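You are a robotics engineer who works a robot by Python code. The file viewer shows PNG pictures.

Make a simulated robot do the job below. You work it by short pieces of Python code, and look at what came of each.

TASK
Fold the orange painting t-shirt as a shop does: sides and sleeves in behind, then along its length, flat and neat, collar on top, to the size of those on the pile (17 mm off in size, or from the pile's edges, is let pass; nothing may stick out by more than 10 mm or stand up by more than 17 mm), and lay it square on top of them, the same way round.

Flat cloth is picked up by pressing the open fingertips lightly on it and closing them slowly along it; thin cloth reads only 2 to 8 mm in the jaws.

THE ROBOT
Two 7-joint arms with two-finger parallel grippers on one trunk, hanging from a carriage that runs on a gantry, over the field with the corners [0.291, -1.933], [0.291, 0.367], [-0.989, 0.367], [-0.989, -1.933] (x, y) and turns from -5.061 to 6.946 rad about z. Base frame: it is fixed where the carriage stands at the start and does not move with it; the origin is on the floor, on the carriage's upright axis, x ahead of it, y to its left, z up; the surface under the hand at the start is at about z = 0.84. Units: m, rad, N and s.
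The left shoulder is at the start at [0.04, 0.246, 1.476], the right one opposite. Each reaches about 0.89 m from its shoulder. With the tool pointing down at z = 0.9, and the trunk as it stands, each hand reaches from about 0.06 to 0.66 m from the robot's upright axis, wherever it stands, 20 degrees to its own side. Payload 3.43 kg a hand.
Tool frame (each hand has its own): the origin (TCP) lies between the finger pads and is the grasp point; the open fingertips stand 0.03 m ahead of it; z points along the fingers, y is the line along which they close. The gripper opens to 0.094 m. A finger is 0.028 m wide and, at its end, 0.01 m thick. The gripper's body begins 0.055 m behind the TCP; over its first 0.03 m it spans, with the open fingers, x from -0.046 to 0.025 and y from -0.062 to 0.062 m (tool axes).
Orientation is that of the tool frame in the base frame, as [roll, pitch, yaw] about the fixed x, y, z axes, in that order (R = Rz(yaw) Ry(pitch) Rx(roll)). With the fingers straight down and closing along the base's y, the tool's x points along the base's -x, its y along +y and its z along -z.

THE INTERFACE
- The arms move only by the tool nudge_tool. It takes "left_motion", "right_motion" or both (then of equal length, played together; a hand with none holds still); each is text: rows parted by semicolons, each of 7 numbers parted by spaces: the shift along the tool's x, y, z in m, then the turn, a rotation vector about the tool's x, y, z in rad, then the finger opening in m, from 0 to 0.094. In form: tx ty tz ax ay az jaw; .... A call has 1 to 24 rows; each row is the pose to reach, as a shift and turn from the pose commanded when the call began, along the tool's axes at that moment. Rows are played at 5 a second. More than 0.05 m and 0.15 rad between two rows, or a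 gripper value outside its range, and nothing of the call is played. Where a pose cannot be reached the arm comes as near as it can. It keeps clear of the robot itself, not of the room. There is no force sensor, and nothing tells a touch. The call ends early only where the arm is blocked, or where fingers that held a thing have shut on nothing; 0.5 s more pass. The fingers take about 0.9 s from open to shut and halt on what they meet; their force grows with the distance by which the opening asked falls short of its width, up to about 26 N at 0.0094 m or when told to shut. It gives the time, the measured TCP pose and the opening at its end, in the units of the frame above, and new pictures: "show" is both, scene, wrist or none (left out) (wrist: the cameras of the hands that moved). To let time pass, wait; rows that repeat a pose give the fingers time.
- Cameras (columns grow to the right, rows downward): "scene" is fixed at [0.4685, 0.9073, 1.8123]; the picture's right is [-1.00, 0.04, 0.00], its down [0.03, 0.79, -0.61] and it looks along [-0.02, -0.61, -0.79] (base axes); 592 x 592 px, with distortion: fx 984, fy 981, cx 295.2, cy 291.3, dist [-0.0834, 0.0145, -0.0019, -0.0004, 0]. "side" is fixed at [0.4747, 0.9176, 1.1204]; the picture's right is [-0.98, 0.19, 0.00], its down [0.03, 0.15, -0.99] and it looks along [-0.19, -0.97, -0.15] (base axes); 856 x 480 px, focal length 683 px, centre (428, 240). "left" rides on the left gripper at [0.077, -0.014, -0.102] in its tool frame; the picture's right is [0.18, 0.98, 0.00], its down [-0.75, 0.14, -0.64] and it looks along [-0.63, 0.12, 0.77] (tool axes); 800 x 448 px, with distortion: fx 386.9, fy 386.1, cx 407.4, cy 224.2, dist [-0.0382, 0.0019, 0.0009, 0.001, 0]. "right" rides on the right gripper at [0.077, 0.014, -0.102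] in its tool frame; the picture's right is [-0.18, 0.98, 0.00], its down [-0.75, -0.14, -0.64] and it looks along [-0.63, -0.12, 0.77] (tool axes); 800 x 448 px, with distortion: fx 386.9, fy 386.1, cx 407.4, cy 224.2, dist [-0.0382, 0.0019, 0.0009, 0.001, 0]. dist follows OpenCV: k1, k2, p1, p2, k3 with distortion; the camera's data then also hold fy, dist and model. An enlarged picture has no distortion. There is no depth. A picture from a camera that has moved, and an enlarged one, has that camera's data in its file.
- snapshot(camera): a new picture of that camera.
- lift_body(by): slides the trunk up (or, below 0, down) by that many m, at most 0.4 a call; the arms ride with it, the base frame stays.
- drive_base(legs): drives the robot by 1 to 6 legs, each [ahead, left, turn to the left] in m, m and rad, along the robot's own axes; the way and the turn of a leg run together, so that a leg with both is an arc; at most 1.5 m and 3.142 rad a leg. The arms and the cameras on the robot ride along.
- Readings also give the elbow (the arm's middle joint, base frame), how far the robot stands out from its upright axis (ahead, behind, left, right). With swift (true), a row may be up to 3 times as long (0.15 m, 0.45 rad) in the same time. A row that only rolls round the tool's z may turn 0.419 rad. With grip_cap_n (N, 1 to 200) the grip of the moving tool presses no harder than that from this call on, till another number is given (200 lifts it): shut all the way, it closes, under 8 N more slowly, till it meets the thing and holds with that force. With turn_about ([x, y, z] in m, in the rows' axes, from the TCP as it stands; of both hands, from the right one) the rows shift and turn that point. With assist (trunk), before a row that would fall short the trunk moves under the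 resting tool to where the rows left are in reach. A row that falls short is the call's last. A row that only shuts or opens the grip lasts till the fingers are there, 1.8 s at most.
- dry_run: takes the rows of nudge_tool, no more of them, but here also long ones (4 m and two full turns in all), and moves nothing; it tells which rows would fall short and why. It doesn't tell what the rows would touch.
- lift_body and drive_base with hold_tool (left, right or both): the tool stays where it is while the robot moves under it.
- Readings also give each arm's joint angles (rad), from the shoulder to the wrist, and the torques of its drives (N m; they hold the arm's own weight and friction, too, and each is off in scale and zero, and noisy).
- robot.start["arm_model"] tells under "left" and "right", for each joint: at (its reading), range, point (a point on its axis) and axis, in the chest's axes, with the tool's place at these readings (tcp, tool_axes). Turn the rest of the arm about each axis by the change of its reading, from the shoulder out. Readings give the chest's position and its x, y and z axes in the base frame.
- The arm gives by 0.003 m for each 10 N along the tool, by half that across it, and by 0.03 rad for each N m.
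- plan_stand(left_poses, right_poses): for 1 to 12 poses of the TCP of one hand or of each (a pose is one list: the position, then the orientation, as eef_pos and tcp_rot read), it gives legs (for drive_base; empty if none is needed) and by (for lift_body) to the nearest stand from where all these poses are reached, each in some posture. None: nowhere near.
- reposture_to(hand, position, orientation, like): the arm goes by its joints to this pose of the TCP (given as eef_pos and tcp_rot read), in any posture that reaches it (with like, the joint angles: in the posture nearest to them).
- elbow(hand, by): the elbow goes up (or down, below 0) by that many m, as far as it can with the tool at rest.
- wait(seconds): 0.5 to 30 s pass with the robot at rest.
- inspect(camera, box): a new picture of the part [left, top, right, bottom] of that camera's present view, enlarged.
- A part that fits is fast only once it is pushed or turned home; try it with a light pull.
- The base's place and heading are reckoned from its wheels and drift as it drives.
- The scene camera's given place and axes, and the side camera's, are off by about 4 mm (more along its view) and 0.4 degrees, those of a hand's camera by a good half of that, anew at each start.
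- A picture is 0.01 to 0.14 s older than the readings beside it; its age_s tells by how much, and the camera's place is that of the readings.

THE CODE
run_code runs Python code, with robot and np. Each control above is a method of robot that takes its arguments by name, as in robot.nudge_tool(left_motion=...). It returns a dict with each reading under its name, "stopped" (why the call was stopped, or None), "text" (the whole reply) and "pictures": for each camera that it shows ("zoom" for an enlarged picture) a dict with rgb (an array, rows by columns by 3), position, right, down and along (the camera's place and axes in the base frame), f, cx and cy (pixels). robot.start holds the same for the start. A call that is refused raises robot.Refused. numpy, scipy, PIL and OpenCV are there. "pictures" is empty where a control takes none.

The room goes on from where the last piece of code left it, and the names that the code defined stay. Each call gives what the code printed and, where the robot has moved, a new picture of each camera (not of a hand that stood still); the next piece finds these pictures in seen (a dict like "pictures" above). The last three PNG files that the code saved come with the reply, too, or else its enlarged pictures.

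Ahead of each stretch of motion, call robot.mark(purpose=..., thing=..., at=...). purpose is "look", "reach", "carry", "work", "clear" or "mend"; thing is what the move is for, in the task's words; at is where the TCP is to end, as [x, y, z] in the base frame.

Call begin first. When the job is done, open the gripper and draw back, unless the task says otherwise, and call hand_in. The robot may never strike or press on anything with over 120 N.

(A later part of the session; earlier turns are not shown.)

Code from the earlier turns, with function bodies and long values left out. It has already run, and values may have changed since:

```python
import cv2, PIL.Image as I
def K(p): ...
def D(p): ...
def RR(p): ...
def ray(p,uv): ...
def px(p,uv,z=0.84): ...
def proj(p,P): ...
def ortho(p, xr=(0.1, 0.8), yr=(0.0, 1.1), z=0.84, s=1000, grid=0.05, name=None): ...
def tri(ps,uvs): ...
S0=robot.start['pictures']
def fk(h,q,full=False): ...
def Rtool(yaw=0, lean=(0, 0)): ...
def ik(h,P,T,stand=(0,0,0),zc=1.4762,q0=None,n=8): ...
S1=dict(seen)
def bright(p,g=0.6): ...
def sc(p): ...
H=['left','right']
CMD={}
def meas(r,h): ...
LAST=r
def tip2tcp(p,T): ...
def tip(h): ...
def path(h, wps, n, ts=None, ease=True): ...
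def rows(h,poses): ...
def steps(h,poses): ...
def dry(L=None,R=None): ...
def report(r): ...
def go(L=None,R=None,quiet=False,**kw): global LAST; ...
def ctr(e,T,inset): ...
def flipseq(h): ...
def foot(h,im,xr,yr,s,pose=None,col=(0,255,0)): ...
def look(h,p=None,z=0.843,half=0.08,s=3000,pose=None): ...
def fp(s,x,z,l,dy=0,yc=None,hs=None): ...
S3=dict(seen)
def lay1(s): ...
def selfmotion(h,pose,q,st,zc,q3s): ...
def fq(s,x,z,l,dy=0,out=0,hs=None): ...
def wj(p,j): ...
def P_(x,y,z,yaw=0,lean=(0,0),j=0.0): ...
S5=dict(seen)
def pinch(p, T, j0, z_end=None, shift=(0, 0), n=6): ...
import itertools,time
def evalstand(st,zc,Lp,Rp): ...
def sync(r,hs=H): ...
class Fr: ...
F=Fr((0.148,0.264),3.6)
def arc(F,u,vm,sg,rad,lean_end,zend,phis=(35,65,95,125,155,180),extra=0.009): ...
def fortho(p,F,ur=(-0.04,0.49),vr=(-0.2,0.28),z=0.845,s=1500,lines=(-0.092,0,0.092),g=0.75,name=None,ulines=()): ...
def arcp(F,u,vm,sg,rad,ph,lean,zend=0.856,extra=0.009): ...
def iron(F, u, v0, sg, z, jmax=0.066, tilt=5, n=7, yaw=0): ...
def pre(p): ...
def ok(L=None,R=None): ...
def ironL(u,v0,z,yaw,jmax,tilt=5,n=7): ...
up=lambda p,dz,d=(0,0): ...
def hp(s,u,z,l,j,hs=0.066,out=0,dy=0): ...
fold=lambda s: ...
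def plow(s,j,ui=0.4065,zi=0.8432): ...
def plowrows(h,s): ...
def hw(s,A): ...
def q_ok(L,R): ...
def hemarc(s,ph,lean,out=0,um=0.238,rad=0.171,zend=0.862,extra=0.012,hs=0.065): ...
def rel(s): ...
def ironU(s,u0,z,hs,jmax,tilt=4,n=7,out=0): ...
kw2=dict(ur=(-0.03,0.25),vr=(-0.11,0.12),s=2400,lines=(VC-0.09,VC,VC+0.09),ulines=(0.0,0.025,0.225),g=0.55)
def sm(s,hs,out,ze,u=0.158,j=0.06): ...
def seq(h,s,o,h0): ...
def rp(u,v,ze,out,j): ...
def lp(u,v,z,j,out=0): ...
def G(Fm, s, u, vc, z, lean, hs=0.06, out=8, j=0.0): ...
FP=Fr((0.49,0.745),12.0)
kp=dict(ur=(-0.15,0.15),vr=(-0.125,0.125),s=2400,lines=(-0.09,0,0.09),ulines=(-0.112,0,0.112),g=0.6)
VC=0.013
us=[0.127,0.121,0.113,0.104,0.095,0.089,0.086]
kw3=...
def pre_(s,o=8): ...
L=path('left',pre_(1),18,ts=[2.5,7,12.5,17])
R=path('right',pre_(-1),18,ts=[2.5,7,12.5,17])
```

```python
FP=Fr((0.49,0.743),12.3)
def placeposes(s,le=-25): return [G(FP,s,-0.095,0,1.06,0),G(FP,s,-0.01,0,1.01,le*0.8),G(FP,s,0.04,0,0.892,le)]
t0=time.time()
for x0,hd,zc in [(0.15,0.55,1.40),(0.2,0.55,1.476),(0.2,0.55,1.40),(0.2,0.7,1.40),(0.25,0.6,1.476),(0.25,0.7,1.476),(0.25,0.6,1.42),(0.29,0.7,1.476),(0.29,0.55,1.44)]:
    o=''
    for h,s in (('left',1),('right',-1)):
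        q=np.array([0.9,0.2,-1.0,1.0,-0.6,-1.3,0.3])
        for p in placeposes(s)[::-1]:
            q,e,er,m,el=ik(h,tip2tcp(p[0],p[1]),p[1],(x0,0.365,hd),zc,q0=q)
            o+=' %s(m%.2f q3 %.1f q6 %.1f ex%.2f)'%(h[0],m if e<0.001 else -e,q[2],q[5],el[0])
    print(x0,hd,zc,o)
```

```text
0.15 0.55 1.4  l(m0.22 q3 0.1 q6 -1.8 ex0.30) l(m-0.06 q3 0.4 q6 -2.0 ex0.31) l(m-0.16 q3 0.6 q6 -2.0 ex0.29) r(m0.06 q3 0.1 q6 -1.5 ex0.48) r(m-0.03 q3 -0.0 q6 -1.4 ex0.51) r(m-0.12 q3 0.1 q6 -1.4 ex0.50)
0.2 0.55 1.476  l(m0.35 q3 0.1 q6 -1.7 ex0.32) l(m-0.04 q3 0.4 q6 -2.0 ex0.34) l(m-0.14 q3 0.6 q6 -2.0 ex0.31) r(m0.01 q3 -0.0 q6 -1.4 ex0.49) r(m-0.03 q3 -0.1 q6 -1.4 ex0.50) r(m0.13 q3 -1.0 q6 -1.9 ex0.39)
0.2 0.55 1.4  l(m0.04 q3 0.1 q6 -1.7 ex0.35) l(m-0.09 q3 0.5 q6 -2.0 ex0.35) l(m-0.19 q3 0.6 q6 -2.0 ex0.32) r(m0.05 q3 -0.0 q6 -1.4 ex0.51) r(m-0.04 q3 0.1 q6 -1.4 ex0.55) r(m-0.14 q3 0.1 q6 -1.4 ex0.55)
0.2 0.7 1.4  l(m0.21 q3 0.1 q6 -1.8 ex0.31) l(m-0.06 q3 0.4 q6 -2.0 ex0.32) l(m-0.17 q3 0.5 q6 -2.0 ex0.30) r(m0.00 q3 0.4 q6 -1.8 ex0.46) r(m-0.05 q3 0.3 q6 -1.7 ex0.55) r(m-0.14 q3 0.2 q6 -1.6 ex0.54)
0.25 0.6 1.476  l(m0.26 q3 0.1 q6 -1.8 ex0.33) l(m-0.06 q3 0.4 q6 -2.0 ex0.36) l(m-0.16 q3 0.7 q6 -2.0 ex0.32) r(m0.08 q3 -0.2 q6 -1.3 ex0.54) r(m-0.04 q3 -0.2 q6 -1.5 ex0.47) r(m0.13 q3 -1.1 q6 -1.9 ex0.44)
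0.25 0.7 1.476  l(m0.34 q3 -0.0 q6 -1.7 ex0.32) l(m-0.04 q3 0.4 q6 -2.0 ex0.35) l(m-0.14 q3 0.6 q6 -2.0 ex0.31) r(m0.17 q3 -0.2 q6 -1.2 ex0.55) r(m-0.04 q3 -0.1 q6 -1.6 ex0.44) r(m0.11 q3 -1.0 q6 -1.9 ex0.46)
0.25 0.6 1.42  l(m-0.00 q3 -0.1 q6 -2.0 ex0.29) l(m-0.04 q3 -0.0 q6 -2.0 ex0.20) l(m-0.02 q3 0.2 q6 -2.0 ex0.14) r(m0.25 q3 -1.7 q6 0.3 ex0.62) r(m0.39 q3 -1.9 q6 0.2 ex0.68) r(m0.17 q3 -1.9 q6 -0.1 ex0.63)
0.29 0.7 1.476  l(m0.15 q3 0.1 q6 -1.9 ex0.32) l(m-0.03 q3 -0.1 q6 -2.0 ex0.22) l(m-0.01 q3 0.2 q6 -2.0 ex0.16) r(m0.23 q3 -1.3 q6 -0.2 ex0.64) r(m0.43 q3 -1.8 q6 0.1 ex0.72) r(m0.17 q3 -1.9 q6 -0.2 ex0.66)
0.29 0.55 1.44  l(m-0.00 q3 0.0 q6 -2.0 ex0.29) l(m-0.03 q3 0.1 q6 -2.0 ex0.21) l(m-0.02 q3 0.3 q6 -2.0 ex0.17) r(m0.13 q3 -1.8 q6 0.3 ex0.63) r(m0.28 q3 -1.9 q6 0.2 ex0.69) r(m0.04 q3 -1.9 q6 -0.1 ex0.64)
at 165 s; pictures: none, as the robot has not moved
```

```python
def placeposes(s,ls=(25,8,-8,-20)): return [G(FP,s,-0.10,0,1.06,ls[0]),G(FP,s,-0.02,0,1.02,ls[1]),G(FP,s,0.025,0,0.96,ls[2]),G(FP,s,0.04,0,0.892,ls[3])]
for x0,hd,zc in [(0.15,0.6,1.44),(0.2,0.55,1.476),(0.2,0.7,1.476),(0.2,0.8,1.476),(0.25,0.6,1.50),(0.25,0.75,1.50),(0.25,0.75,1.54),(0.29,0.75,1.52)]:
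    o=''
    for h,s in (('left',1),('right',-1)):
        q=np.array([0.3,0.2,-0.5,1.5,-0.3,-1.5,0.0]); o+=' |'
        for p in placeposes(s):
            q,e,er,m,el=ik(h,tip2tcp(p[0],p[1]),p[1],(x0,0.365,hd),zc,q0=q)
            o+=' (%.2f q3 %.1f q5 %.1f q6 %.1f x%.2f)'%(m if e<0.001 else -e,q[2],q[4],q[5],el[0])
    print(x0,hd,zc,o)
```

```text
0.15 0.6 1.44  | (0.31 q3 -1.0 q5 -1.1 q6 -0.5 x-0.02) (0.42 q3 -1.8 q5 -1.1 q6 -0.1 x0.15) (0.34 q3 -2.1 q5 -1.1 q6 0.3 x0.28) (-0.01 q3 -2.6 q5 -1.0 q6 0.9 x0.33) | (0.13 q3 -1.3 q5 0.1 q6 -1.9 x0.45) (0.22 q3 -0.8 q5 0.4 q6 -1.8 x0.39) (0.07 q3 -0.4 q5 0.3 q6 -1.7 x0.37) (0.13 q3 -0.1 q5 -0.9 q6 -1.4 x0.47)
0.2 0.55 1.476  | (0.23 q3 -0.7 q5 -0.9 q6 -0.5 x-0.02) (0.43 q3 -1.7 q5 -1.0 q6 -0.2 x0.16) (0.36 q3 -2.0 q5 -1.1 q6 0.2 x0.29) (0.04 q3 -2.5 q5 -1.0 q6 0.8 x0.38) | (0.19 q3 -1.4 q5 0.0 q6 -1.8 x0.47) (0.25 q3 -0.9 q5 0.3 q6 -1.7 x0.41) (0.05 q3 -0.3 q5 -0.8 q6 -1.6 x0.42) (0.06 q3 -0.2 q5 -0.7 q6 -1.3 x0.49)
0.2 0.7 1.476  | (0.34 q3 -0.9 q5 -1.0 q6 -0.5 x-0.03) (0.43 q3 -1.8 q5 -1.0 q6 -0.1 x0.15) (0.34 q3 -2.0 q5 -1.1 q6 0.2 x0.28) (-0.01 q3 -2.6 q5 -1.0 q6 0.8 x0.34) | (0.14 q3 -1.3 q5 0.0 q6 -1.9 x0.50) (0.28 q3 -0.9 q5 0.4 q6 -1.7 x0.44) (0.12 q3 -0.4 q5 0.3 q6 -1.7 x0.40) (0.19 q3 -0.1 q5 -1.0 q6 -1.3 x0.50)
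0.2 0.8 1.476  | (0.39 q3 -1.1 q5 -1.1 q6 -0.5 x-0.03) (0.44 q3 -1.8 q5 -1.0 q6 -0.1 x0.15) (0.32 q3 -2.1 q5 -1.1 q6 0.3 x0.28) (-0.02 q3 -2.6 q5 -1.0 q6 0.8 x0.32) | (0.11 q3 -1.3 q5 0.0 q6 -1.9 x0.52) (0.26 q3 -0.8 q5 0.4 q6 -1.7 x0.46) (0.17 q3 -0.4 q5 0.5 q6 -1.7 x0.40) (0.23 q3 0.0 q5 -1.1 q6 -1.4 x0.49)
0.25 0.6 1.5  | (0.23 q3 -0.6 q5 -0.7 q6 -0.5 x-0.02) (0.44 q3 -1.6 q5 -1.0 q6 -0.3 x0.16) (0.37 q3 -1.9 q5 -1.1 q6 0.1 x0.29) (0.29 q3 -2.3 q5 -1.1 q6 0.6 x0.39) | (0.19 q3 -1.5 q5 -0.1 q6 -1.8 x0.52) (0.29 q3 -1.0 q5 0.2 q6 -1.7 x0.46) (0.09 q3 -0.4 q5 -0.8 q6 -1.5 x0.45) (0.10 q3 -0.3 q5 -0.9 q6 -1.2 x0.53)
0.25 0.75 1.5  | (0.33 q3 -0.7 q5 -1.0 q6 -0.5 x-0.04) (0.44 q3 -1.8 q5 -1.0 q6 -0.2 x0.15) (0.36 q3 -2.0 q5 -1.1 q6 0.1 x0.29) (-0.01 q3 -2.6 q5 -1.0 q6 0.8 x0.37) | (0.14 q3 -1.4 q5 -0.0 q6 -1.9 x0.54) (0.33 q3 -1.0 q5 0.3 q6 -1.7 x0.49) (0.14 q3 -0.4 q5 -0.0 q6 -1.6 x0.43) (0.22 q3 -0.2 q5 -1.1 q6 -1.2 x0.54)
0.25 0.75 1.54  | (0.43 q3 -0.6 q5 -0.9 q6 -0.6 x-0.04) (0.44 q3 -1.6 q5 -1.0 q6 -0.3 x0.15) (0.36 q3 -1.9 q5 -1.1 q6 0.1 x0.29) (-0.02 q3 -2.6 q5 -0.9 q6 0.7 x0.36) | (0.24 q3 -1.4 q5 -0.1 q6 -1.8 x0.54) (0.39 q3 -0.9 q5 0.0 q6 -1.6 x0.48) (0.25 q3 -0.4 q5 -1.0 q6 -1.4 x0.50) (0.23 q3 -0.3 q5 -0.9 q6 -1.1 x0.55)
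0.29 0.75 1.52  | (0.31 q3 -0.5 q5 -0.9 q6 -0.5 x-0.04) (0.46 q3 -1.7 q5 -1.0 q6 -0.3 x0.15) (0.37 q3 -1.9 q5 -1.1 q6 0.0 x0.29) (0.00 q3 -2.6 q5 -1.0 q6 0.8 x0.40) | (0.16 q3 -1.5 q5 -0.1 q6 -1.8 x0.56) (0.37 q3 -1.0 q5 0.2 q6 -1.6 x0.52) (0.17 q3 -0.4 q5 -0.8 q6 -1.5 x0.49) (0.24 q3 -0.4 q5 -1.1 q6 -1.1 x0.57)
at 165 s; pictures: none, as the robot has not moved
```

```python
f=lambda s:[G(F,s,0.086,VC,0.875,0,0.064,2,0.064),G(F,s,0.11,VC,0.915,6,0.072,5,0.08),G(F,s,0.17,VC,0.94,18,0.076,7,0.094)]
L=path('left',f(1),8); R=path('right',f(-1),8)
if ok(L,R):
    robot.mark(purpose='reach',thing='collar end of the folded orange t-shirt',at=[0.13,0.335,0.85])
    r=go(L,R)
    r=robot.drive_base(legs=[[-0.23,0,0]]); sync(r); report(r); print(r['robot x, y, heading'],r['left_elbow'],r['right_elbow']); LAST=r
    f=lambda s:[G(F,s,-0.07,VC,0.905,48,0.07,8,0.094),G(F,s,-0.075,VC,0.85,76,0.064,8,0.094)]
    L=path('left',f(1),11); R=path('right',f(-1),11)
    ok(L+[G(F,1,0.015,VC,0.835,78,0.062,8,0.094)],R+[G(F,-1,0.015,VC,0.835,78,0.062,8,0.094)])
```

```text
left max step [0.023 0.07 ]
right max step [0.023 0.07 ]
every row is in reach
t 167.0 stopped None chest [0.0601, 0.3065, 1.4768]
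left tip [0.3123 0.3639 0.9401] err mm [0.2 0.2 0.2] rot err [0.006 0.002 0.004] jaw 0.0918 q [1.065, 0.321, -2.063, 2.054, -1.073, -1.047, 1.621] tq [17.78, -1.6, 4.7, 5.92, 0.2, -0.35, 0.06]
right tip [0.3218 0.2125 0.9397] err mm [ 0.1  0.8 -0.3] rot err [-0.001  0.001 -0.005] jaw 0.092 q [0.01, 0.759, -1.047, 2.176, -0.358, -1.236, -0.033] tq [5.41, 6.12, 3.75, 8.28, 0.34, 0.11, -0.22]
t 168.9 stopped None chest [-0.1654, 0.2966, 1.4768]
left tip [0.0866 0.3532 0.9401] err mm [0. 0. 0.] rot err [0. 0. 0.] jaw 0.0918 q [1.065, 0.319, -2.065, 2.054, -1.073, -1.047, 1.621] tq [18.14, -1.06, 4.75, 5.95, 0.13, -0.24, 0.08]
right tip [0.0964 0.202  0.9401] err mm [0. 0. 0.] rot err [0. 0. 0.] jaw 0.092 q [0.007, 0.759, -1.042, 2.176, -0.363, -1.236, -0.033] tq [5.58, 5.6, 3.43, 7.96, 0.59, 0.18, -0.22]
[-0.1656, 0.2957, 0.043] [0.142, 0.637, 1.304] [-0.088, -0.16, 1.213]
left max step [0.091 0.124]
right max step [0.091 0.124]
left hand would fall short: row 11, 12 (row 11: joint 3, 6 at its end (1 is at the shoulder); short by 0.007 m and 0.052 rad; another posture of the arm reaches the last pose; with assist the robot looks for a place from which the rows are in reach)
at 169 s; pictures: scene, right, left, side
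```

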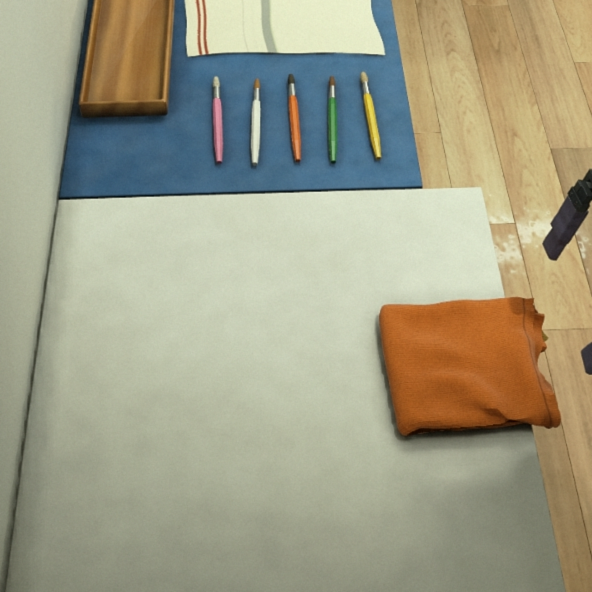

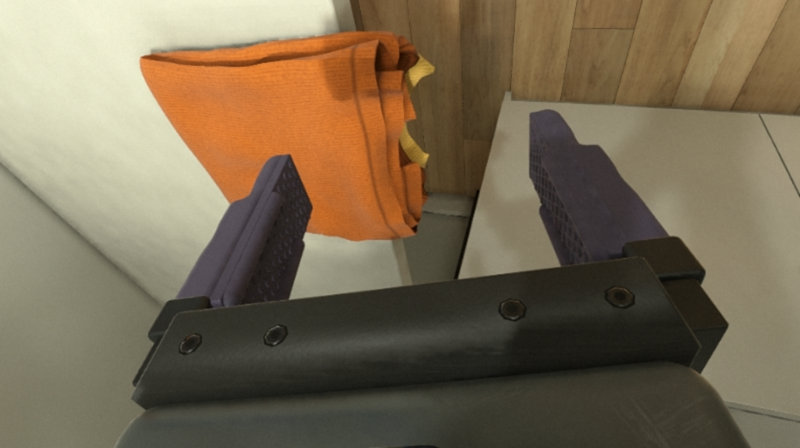

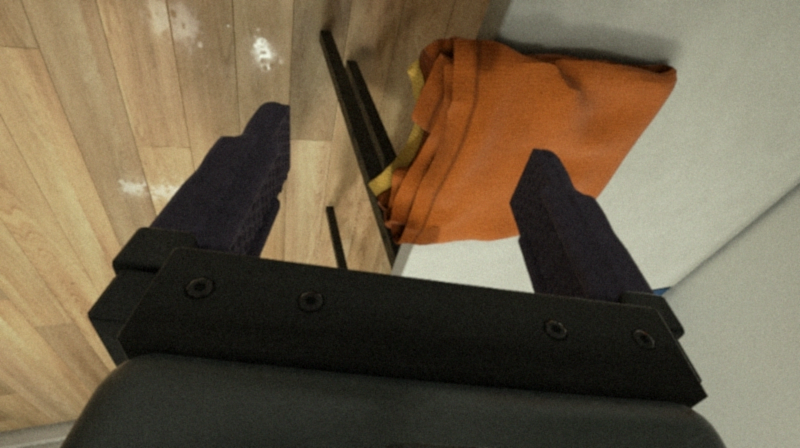

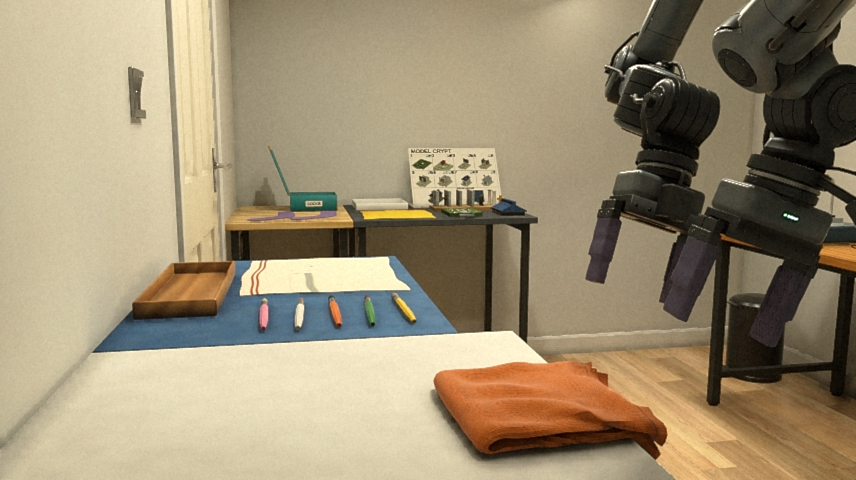

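```python
S10=dict(seen)
selfmotion('left',(tip('left'),CMD['left'][1],0),LAST['left_joint angles'],(-0.1654,0.2966,0.045),1.4768,np.arange(-2.0,-0.3,0.2))
```

```text
[ 1.01  0.35 -2.    2.05 -1.1  -1.07  1.57] 0.0 [0.13 0.65 1.29]
   [ 0.83  0.44 -1.8   2.05 -1.14 -1.15  1.39] 0.0 [0.09 0.67 1.26]
   [ 0.64  0.51 -1.6   2.05 -1.13 -1.23  1.18] 0.0 [0.04 0.69 1.23]
   [ 0.44  0.55 -1.4   2.06 -1.01 -1.3   0.89] 0.0 [-0.01  0.7   1.2 ]
   [ 0.14  0.6  -1.2   2.1  -0.36 -1.36  0.08] 2.1e-05 [-0.09  0.71  1.18]
   [ 0.02  0.53 -1.    2.09 -0.61 -1.38  0.14] 0.00113 [-0.12  0.69  1.17]
   [ 0.01  0.11 -0.8   1.84 -2.53 -1.68  1.76] 0.0 [-0.11  0.56  1.14]
   [-0.11  0.03 -0.6   1.86 -2.44 -1.76  1.45] 0.0 [-0.15  0.54  1.14]
   [-0.22 -0.1  -0.4   1.86 -2.44 -1.85  1.2 ] 0.0 [-0.18  0.49  1.14]
at 169 s; pictures: none, as the robot has not moved
```

```python
r=robot.elbow(hand='left',by=-0.115); report(r); LAST=r; print(r['left_elbow'])
ok(L+[G(F,1,0.015,VC,0.835,78,0.062,8,0.094)],R+[G(F,-1,0.015,VC,0.835,78,0.062,8,0.094)])
```

```text
t 170.7 stopped None chest [-0.166, 0.2965, 1.477]
left tip [0.0852 0.3532 0.9399] err mm [-1.3 -0.1 -0.2] rot err [ 0.002  0.004 -0.   ] jaw 0.0918 q [0.284, 0.579, -1.271, 2.079, -0.787, -1.34, 0.555] tq [11.34, 1.01, 3.23, 8.78, 0.56, -0.01, 0.06]
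right tip [0.0955 0.202  0.94  ] err mm [-0.8  0.  -0.1] rot err [-0.     0.001  0.   ] jaw 0.092 q [0.007, 0.759, -1.042, 2.176, -0.363, -1.234, -0.033] tq [6.16, 6.43, 3.23, 8.16, 0.56, 0.12, -0.25]
[-0.05, 0.709, 1.192]
left max step [0.091 0.124]
right max step [0.091 0.124]
every row is in reach
at 171 s; pictures: scene, side
```

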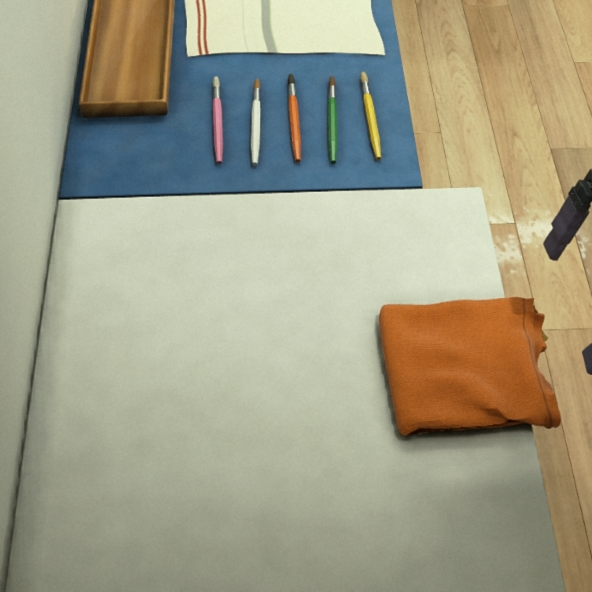

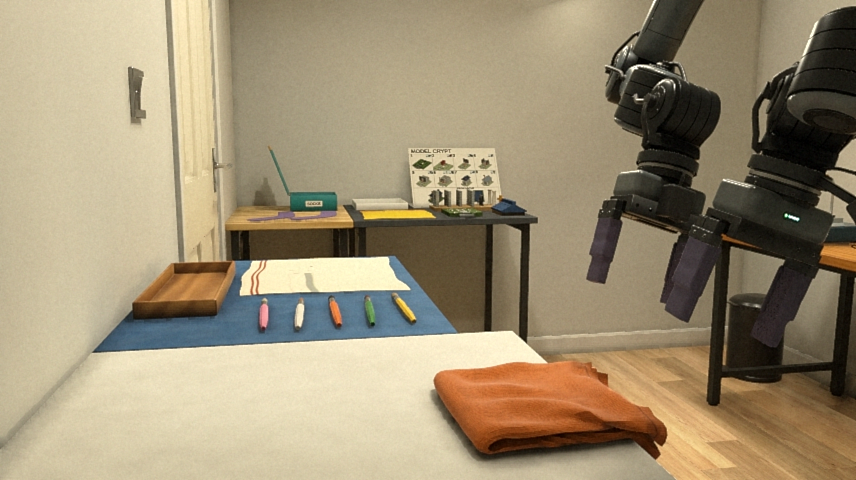

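```python
r=go(L,R,show='both'); pc=r['pictures']
zz=robot.inspect(camera='scene',box=[360,260,580,480])['pictures']['zoom']
I.fromarray(fortho(sc(zz),F,z=0.852,**dict(kw3,g=0.9,vr=(-0.11,0.13)))).save('a.png')
```

```text
t 175.7 stopped None chest [-0.1657, 0.2965, 1.4767]
left tip [0.0681 0.3359 0.8502] err mm [-0.2 -0.2  0.1] rot err [-0.005 -0.003 -0.002] jaw 0.0918 q [-0.312, 0.079, -1.23, 0.988, 1.223, 0.316, -0.946] tq [-3.88, -5.54, -1.75, 6.25, 1.35, 0.56, 0.02]
right tip [0.0761 0.2081 0.85  ] err mm [-0.2 -0.3  0. ] rot err [-0.003 -0.     0.002] jaw 0.092 q [-0.099, 0.293, -1.693, 1.03, 1.461, -0.04, -0.726] tq [-0.25, 1.56, -0.61, 4.35, 1.5, 0.72, -0.25]
at 176 s; pictures: scene, right, left, side, a.png
```

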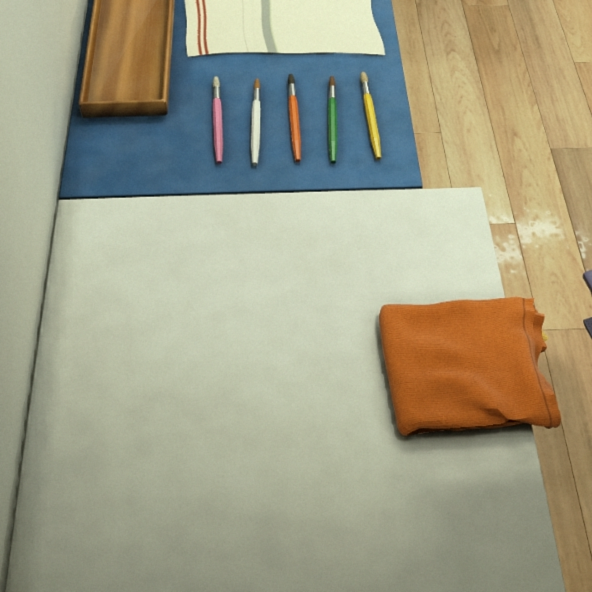

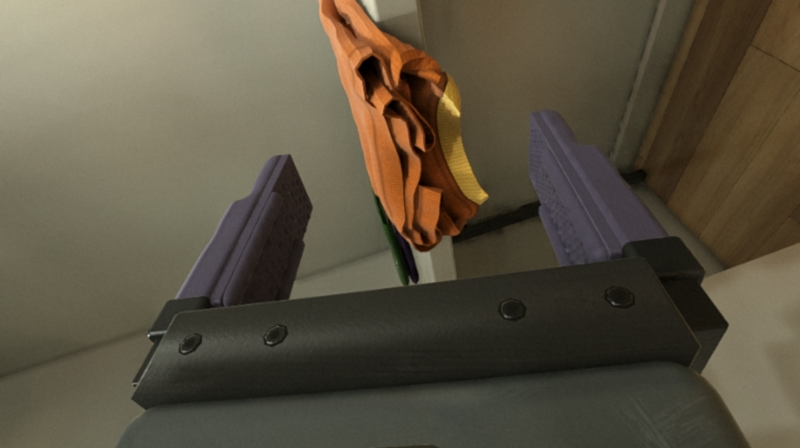

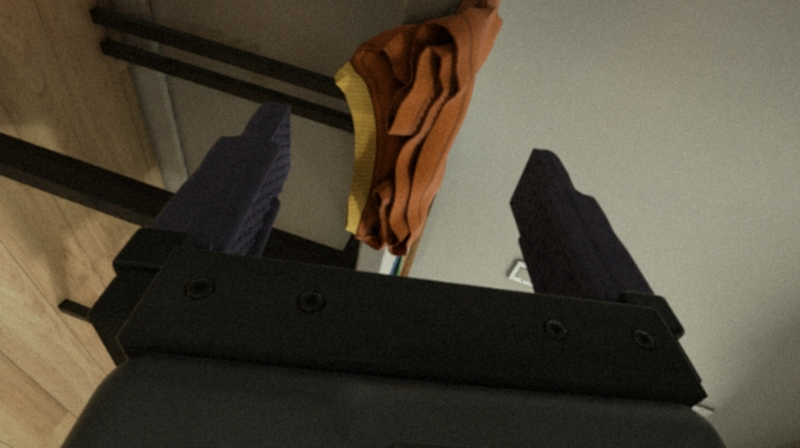

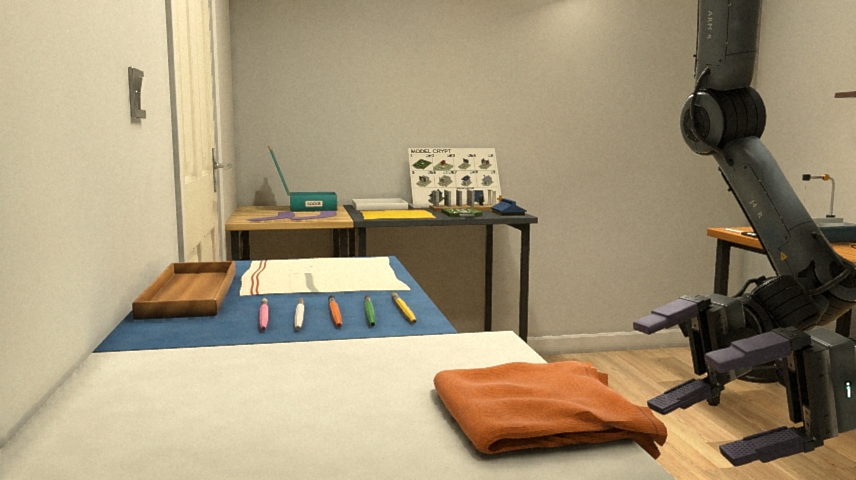

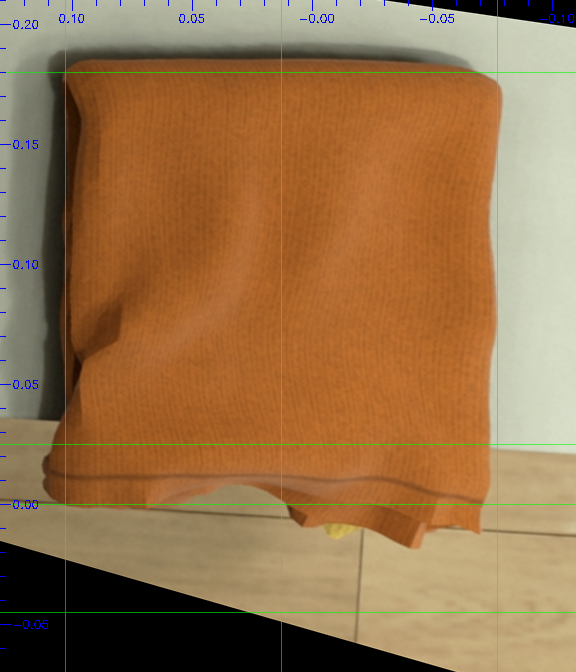

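```python
S11=dict(pc)
for nm,a,b in [('collar L',(335,79),(481,205)),('collar R',(349,230),(458,115))]:
    P,e=tri([pc['left'],pc['right']],[a,b]); print(nm,P.round(4),F.uv(P).round(4),np.round(e,4))
# table edge: project candidates
def draw(p,pts,col):
    uv=proj(p,pts); 
    for q in uv: cv2.circle(im,(int(round(q[0])),int(round(q[1]))),1,col,-1)
out=[]
for h in H:
    z=robot.inspect(camera=h,box=[290,0,560,300])['pictures']['zoom']
    im=bright(z,0.6)['rgb'].copy(); ys=np.arange(0.0,1.1,0.01)
    draw(z,np.c_[np.full(len(ys),0.173),ys,np.full(len(ys),0.84)],(255,0,0))
    out.append(im)
I.fromarray(np.vstack(out)).save('a.png')
print('side cam in right view',proj(pc['right'],[[0.4747,0.9176,1.1204]]))
```

```text
collar L [0.1356 0.3255 0.7951] [-0.0085  0.0622] [0.0015 0.0015]
collar R [0.1208 0.2294 0.8156] [-0.0293 -0.0329] [0.0018 0.0018]
side cam in right view [[305.22319083 307.94711583]]
at 176 s; pictures: a.png
```

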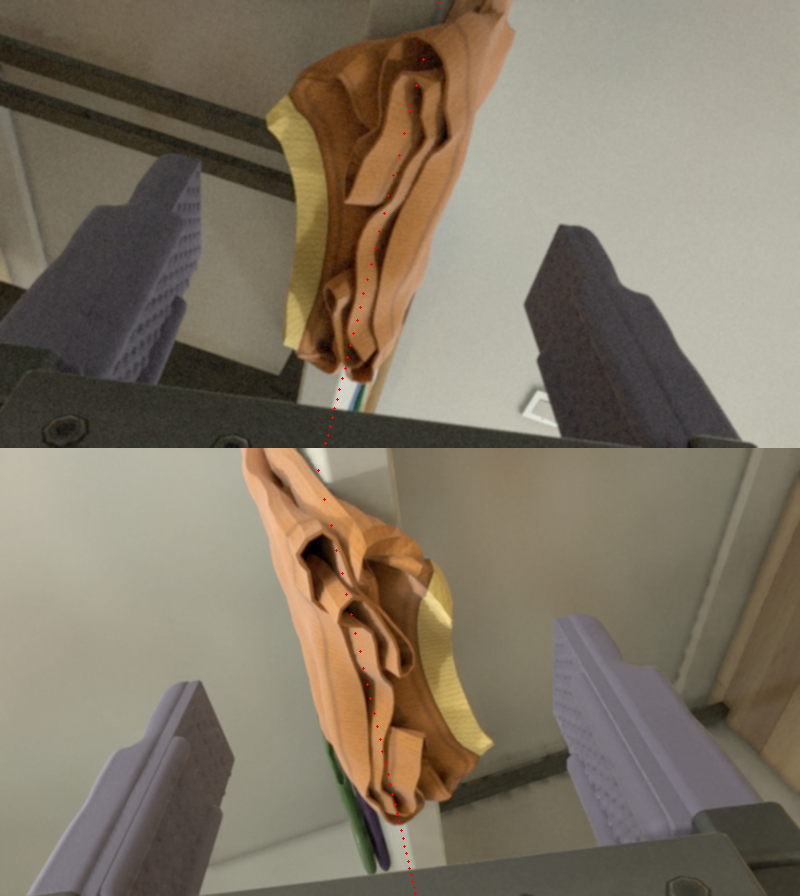

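```python
a=ortho(bright(S10['left']),xr=(0.1,0.36),yr=(0.1,0.48),z=0.84,s=2000,grid=0.02); b=ortho(bright(S10['right'],0.9),xr=(0.1,0.36),yr=(0.1,0.48),z=0.84,s=2000,grid=0.02)
I.fromarray(np.hstack([a,b])).save('a.png')
VC=0.0135
def scoop(s,ln):
    u0=0.026 if s>0 else 0.018; u1=0.015
    ap=[G(F,s,-0.04,VC,0.829,ln-4,0.062,8,0.094),G(F,s,u0,VC,0.826,ln,0.06,8,0.094)]
    cl=[]
    for lo,hi,f in [(0.788,0.872,0.1),(0.797,0.871,0.3),(0.806,0.870,0.55),(0.815,0.869,0.8),(0.824,0.868,0.95),(0.832,0.866,1),(0.838,0.863,1),(0.840,0.857,1)]:
        cl.append(G(F,s,u0+(u1-u0)*f,VC,(lo+hi)/2,ln,0.06,8,hi-lo))
    cl+=[G(F,s,u1,VC,0.846+0.0004*i,ln,0.06,8,0.0) for i in range(3)]
    return ap,cl
for ln in (90,85,80):
    aL,cLs=scoop(1,ln); aR,cRs=scoop(-1,ln)
    L=path('left',aL,9); R=path('right',aR,9); print(ln,q_ok(L+cLs,R+cRs)[:250])
```

```text
90 left hand would fall short: row 4, 5, 6, 7, 8, 9, 10, 11, 12, 13, 14, 15, 16, 17, 18, 19, 20 (row 4: the arm would meet the robot's body; short by 0.012 m and 0.052 rad; the last pose is in reach with the trunk moved by -0.05 m; with assist the robot
85 left hand would fall short: row 7, 8, 9, 10 (row 7: the arm would meet the robot's body; short by 0.006 m and 0.0 rad; another posture of the arm reaches the last pose; with assist the robot looks for a place from which the rows are in reach)
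80 every row is in reach
at 176 s; pictures: scene, side, a.png
```

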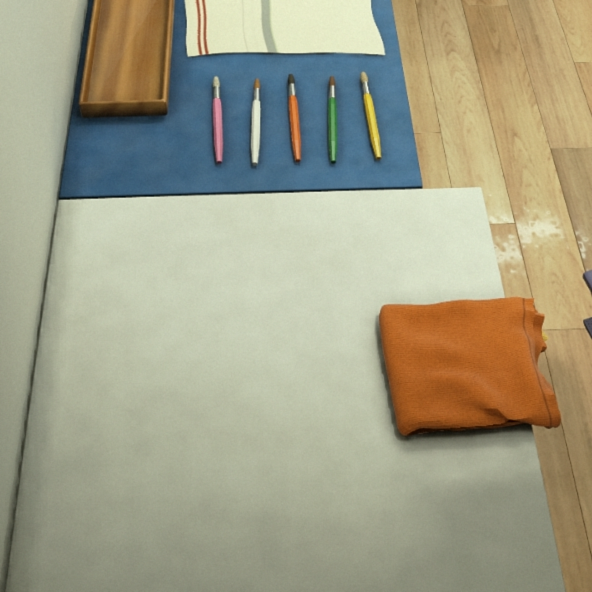

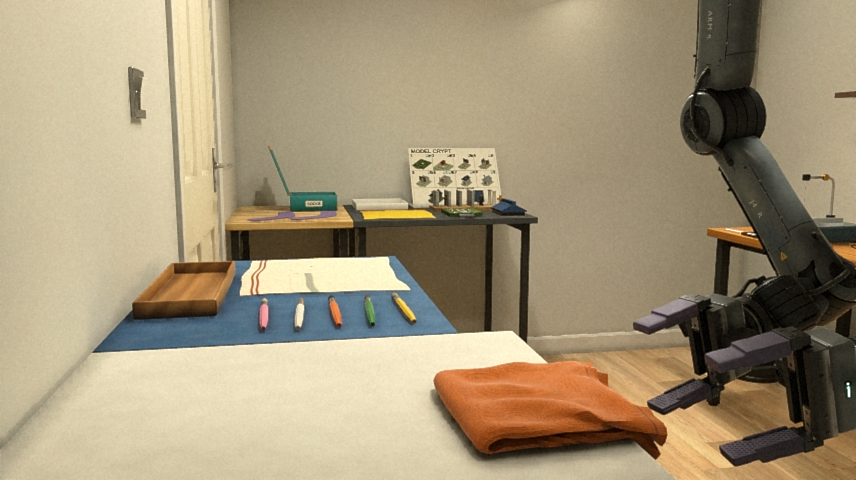

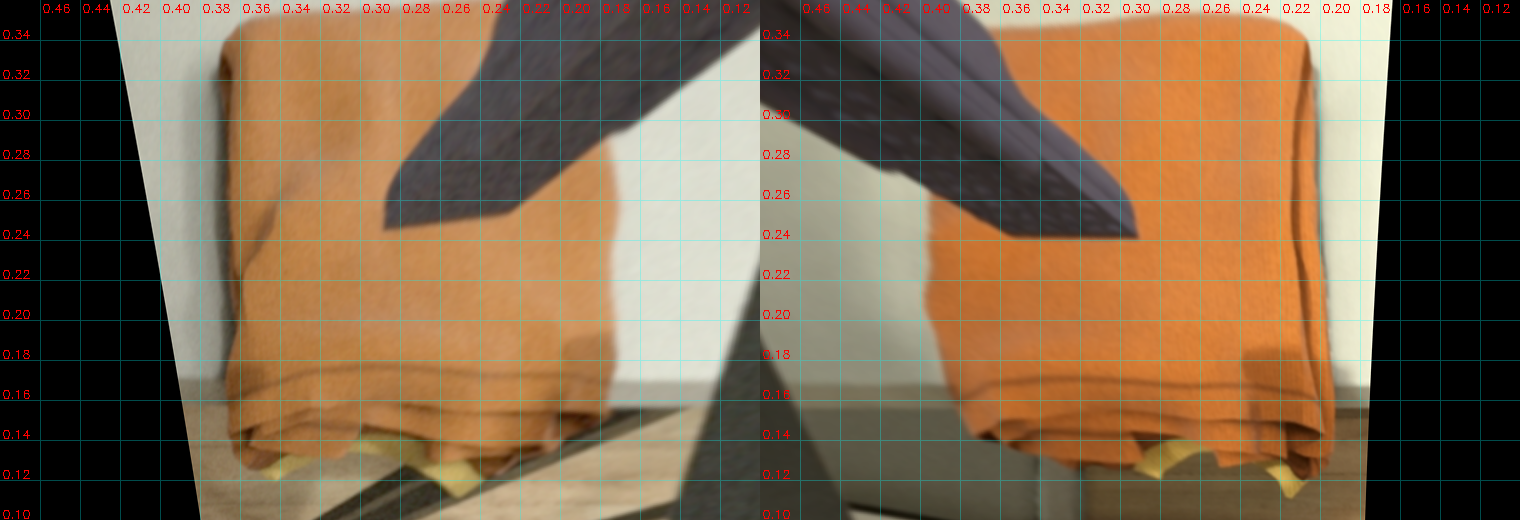

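```python
VC=0.013; UG={1:0.019,-1:0.011}
def scoop(s,ln=80):
    u1=UG[s]; u0=u1+0.0105
    ap=[G(F,s,-0.04,VC,0.828,ln-2,0.062,8,0.094),G(F,s,u0,VC,0.825,ln,0.06,8,0.094)]
    cl=[]
    for lo,hi,f in [(0.788,0.872,0.15),(0.797,0.871,0.4),(0.806,0.870,0.7),(0.815,0.869,0.9),(0.824,0.868,1),(0.832,0.866,1),(0.838,0.863,1),(0.840,0.857,1)]:
        cl.append(G(F,s,u0+(u1-u0)*f,VC,(lo+hi)/2,ln,0.06,8,hi-lo))
    cl+=[G(F,s,u1,VC,0.846+0.0004*i,ln,0.06,8,0.0) for i in range(3)]
    return ap,cl
aL,cLs=scoop(1); aR,cRs=scoop(-1)
L=path('left',aL,9); R=path('right',aR,9)
if ok(L+cLs,R+cRs):
    robot.mark(purpose='reach',thing='collar end of the folded orange t-shirt',at=list(tip2tcp(*cLs[-1][:2])))
    r=go(L,R)
```

```text
left max step [0.016 0.011]
right max step [0.014 0.012]
every row is in reach
t 177.9 stopped None chest [-0.1658, 0.2964, 1.4769]
left tip [0.1727 0.3381 0.8247] err mm [-0.1 -0.4 -0.2] rot err [-0.004  0.004 -0.004] jaw 0.0918 q [-0.112, -0.099, -1.065, 0.614, 1.112, 0.445, -0.831] tq [2.15, -8.2, -1.07, 5.51, 1.73, 0.54, 0.03]
right tip [0.1724 0.2179 0.8257] err mm [ 0.  -0.6  0.7] rot err [-0.     0.     0.002] jaw 0.092 q [-0.079, 0.136, -1.311, 0.771, 1.208, 0.253, -0.686] tq [2.47, -0.55, 0.03, 4.36, 1.58, 0.7, -0.26]
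at 178 s; pictures: scene, right, left, side
```

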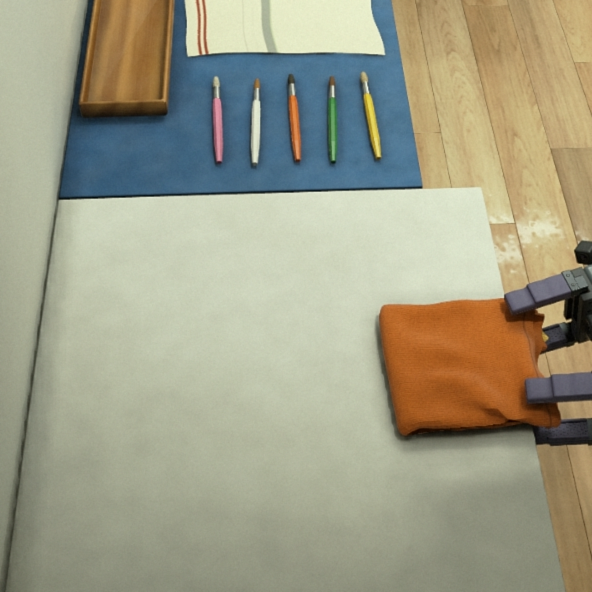

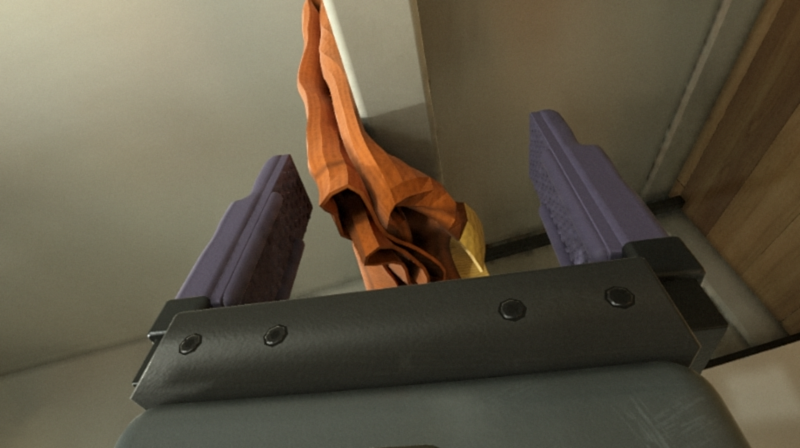

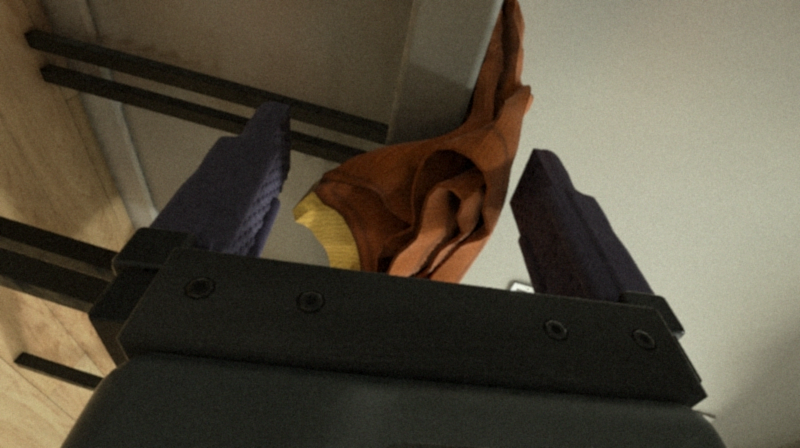

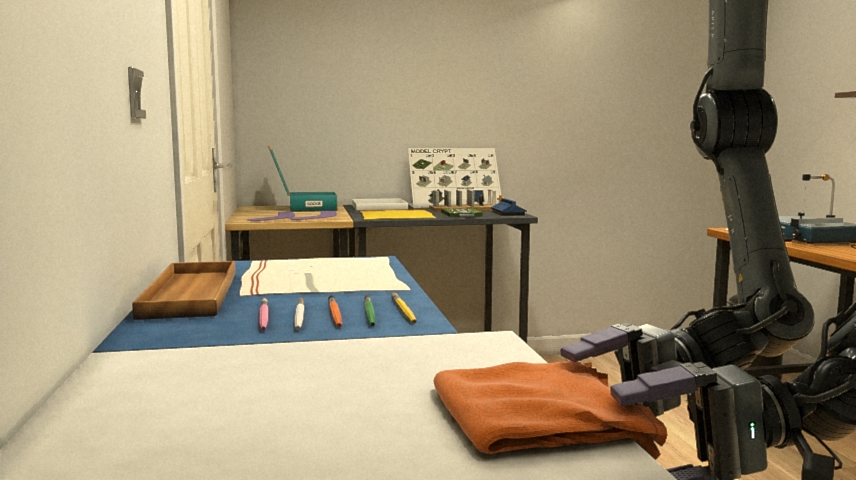

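```python
r=go(cLs[:6],cRs[:6])
```

```text
t 179.4 stopped None chest [-0.1658, 0.2966, 1.4769]
left tip [0.1618 0.3386 0.8491] err mm [-0.5  0.6  0.1] rot err [-0.002  0.001 -0.002] jaw 0.0321 q [-0.157, 0.023, -1.164, 0.869, 1.138, 0.318, -0.915] tq [1.47, -7.63, -0.82, 5.86, 1.6, 0.7, 0.1]
right tip [0.1615 0.2175 0.8488] err mm [-0.4 -0.4 -0.1] rot err [-0.001  0.003  0.003] jaw 0.0333 q [-0.099, 0.239, -1.363, 0.988, 1.225, 0.175, -0.782] tq [2.56, -0.04, 0.43, 4.38, 1.58, 0.94, -0.17]
at 179 s; pictures: scene, right, left, side
```

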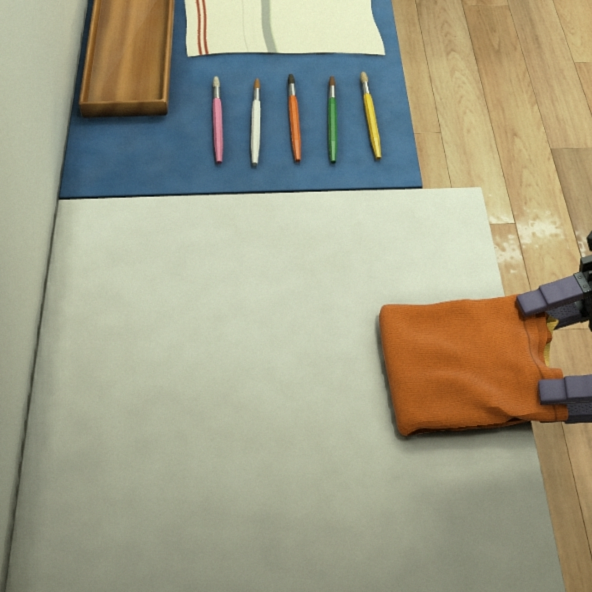

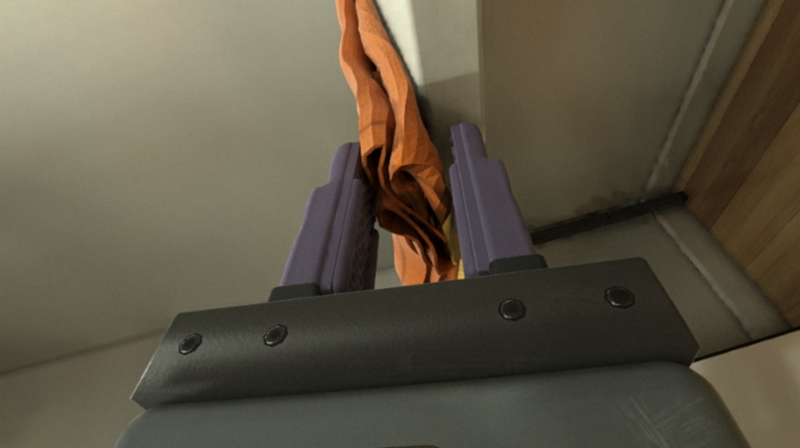

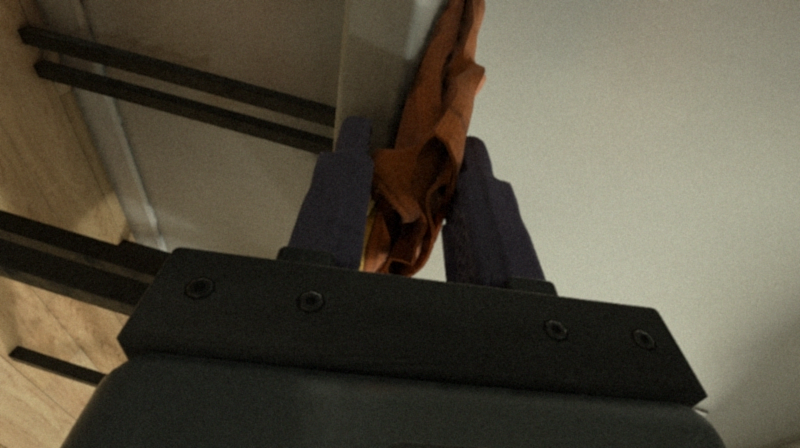

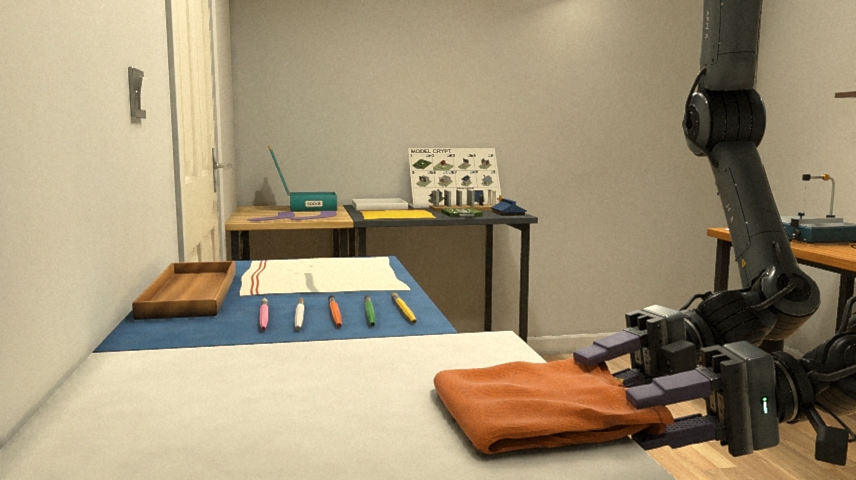

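```python
z1=robot.inspect(camera='left',box=[320,100,500,290])['pictures']['zoom']
z2=robot.inspect(camera='side',box=[590,370,730,460])['pictures']['zoom']
z3=robot.inspect(camera='scene',box=[500,280,592,440])['pictures']['zoom']
I.fromarray(bright(z1,0.5)['rgb']).save('a.png');I.fromarray(bright(z2,0.55)['rgb']).save('b.png');I.fromarray(bright(z3,0.7)['rgb']).save('c.png')
```

```text
at 179 s; pictures: a.png, b.png, c.png
```

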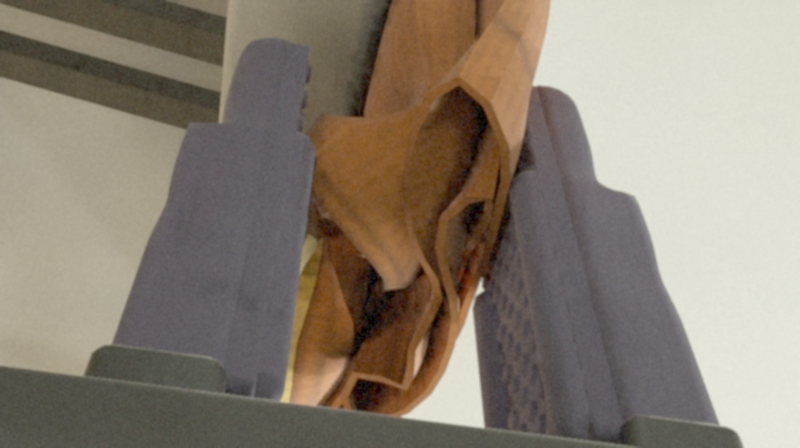

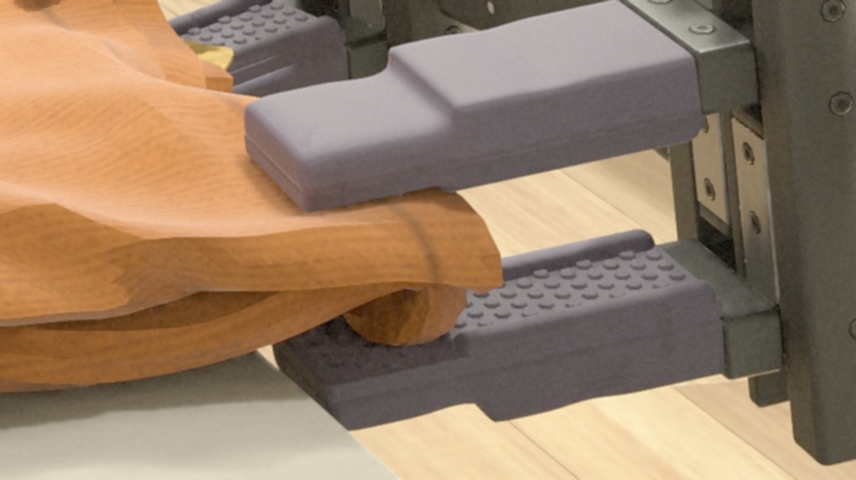

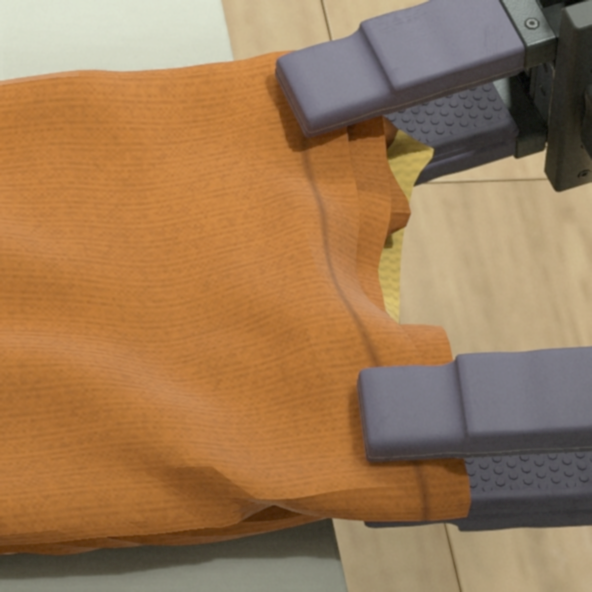

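```python
z4=robot.inspect(camera='right',box=[320,100,500,290])['pictures']['zoom']
I.fromarray(bright(z4,0.7)['rgb']).save('a.png')
def onx(p,uv,x):
    d=ray(p,uv); t=(x-p['position'][0])/d[:,0]; return p['position']+d*t[:,None]
pc=LAST['pictures'] if LAST['pictures'] else seen
print(onx(seen['right'],[(477,10),(484,130),(412,10),(422,100)],0.169).round(4))
print(onx(seen['left'],[(343,10),(337,110),(435,10),(410,90)],0.169).round(4))
P,e=tri([sc(z3),z2],[(433,150),(232,50)]); print('collar R',P.round(4),np.round(e,4))
```

```text
[[0.169  0.1714 0.8167]
 [0.169  0.2199 0.8154]
 [0.169  0.1662 0.8372]
 [0.169  0.1982 0.8387]]
[[0.169  0.3835 0.8168]
 [0.169  0.347  0.8177]
 [0.169  0.3907 0.8463]
 [0.169  0.3629 0.844 ]]
collar R [0.1137 0.2236 0.8438] [0.0002 0.0002]
at 179 s; pictures: a.png
```

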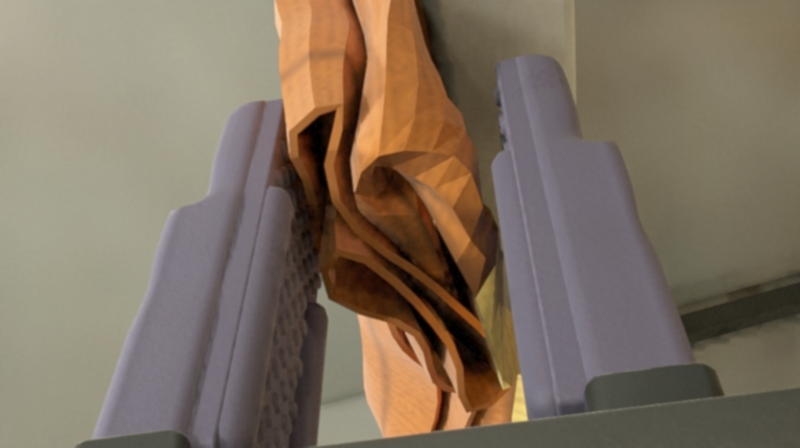

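```python
def GL(s,u,lo,hi,ln=80): return G(F,s,u,VC,(lo+hi)/2,ln,0.06,8,hi-lo)
UG[-1]=0.007
R=[GL(-1,0.011,0.833,0.876),GL(-1,0.009,0.835,0.876),GL(-1,0.006,0.837,0.873),GL(-1,0.007,0.839,0.865),GL(-1,0.007,0.840,0.857)]+[G(F,-1,0.007,VC,0.846+0.0004*i,80,0.06,8,0.0) for i in range(3)]
L=[GL(1,0.019,0.833,0.878),GL(1,0.019,0.833,0.888),GL(1,0.017,0.833,0.889),GL(1,0.012,0.833,0.889),GL(1,0.005,0.833,0.889),GL(1,-0.002,0.834,0.889),GL(1,-0.008,0.835,0.889),GL(1,-0.011,0.836,0.889)]
if ok(L,R):
    robot.mark(purpose='mend',thing='left shoulder of the orange t-shirt',at=list(tip2tcp(*L[-1][:2])))
    r=go(L,R)
    z1=robot.inspect(camera='left',box=[290,40,530,290])['pictures']['zoom']
    z2=robot.inspect(camera='side',box=[590,360,750,470])['pictures']['zoom']
    I.fromarray(bright(z1,0.5)['rgb']).save('a.png');I.fromarray(bright(z2,0.55)['rgb']).save('b.png')
```

```text
left max step [0.007 0.   ]
right max step [0.006 0.   ]
every row is in reach
t 181.6 stopped None chest [-0.1658, 0.2965, 1.4769]
left tip [0.1317 0.3363 0.8623] err mm [-0.7  0.3 -0.1] rot err [-0.004  0.004 -0.004] jaw 0.053 q [-0.215, 0.068, -1.203, 0.979, 1.18, 0.305, -0.96] tq [-0.16, -6.32, -1.07, 6.55, 1.4, 0.66, 0.07]
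right tip [0.1576 0.2178 0.8467] err mm [-0.3  0.2 -0.2] rot err [-0.003 -0.002  0.002] jaw 0.0087 q [-0.108, 0.223, -1.354, 0.958, 1.234, 0.195, -0.773] tq [1.78, 0.17, 0.23, 4.6, 1.49, 0.82, -0.21]
at 182 s; pictures: scene, right, left, side, a.png, b.png
```

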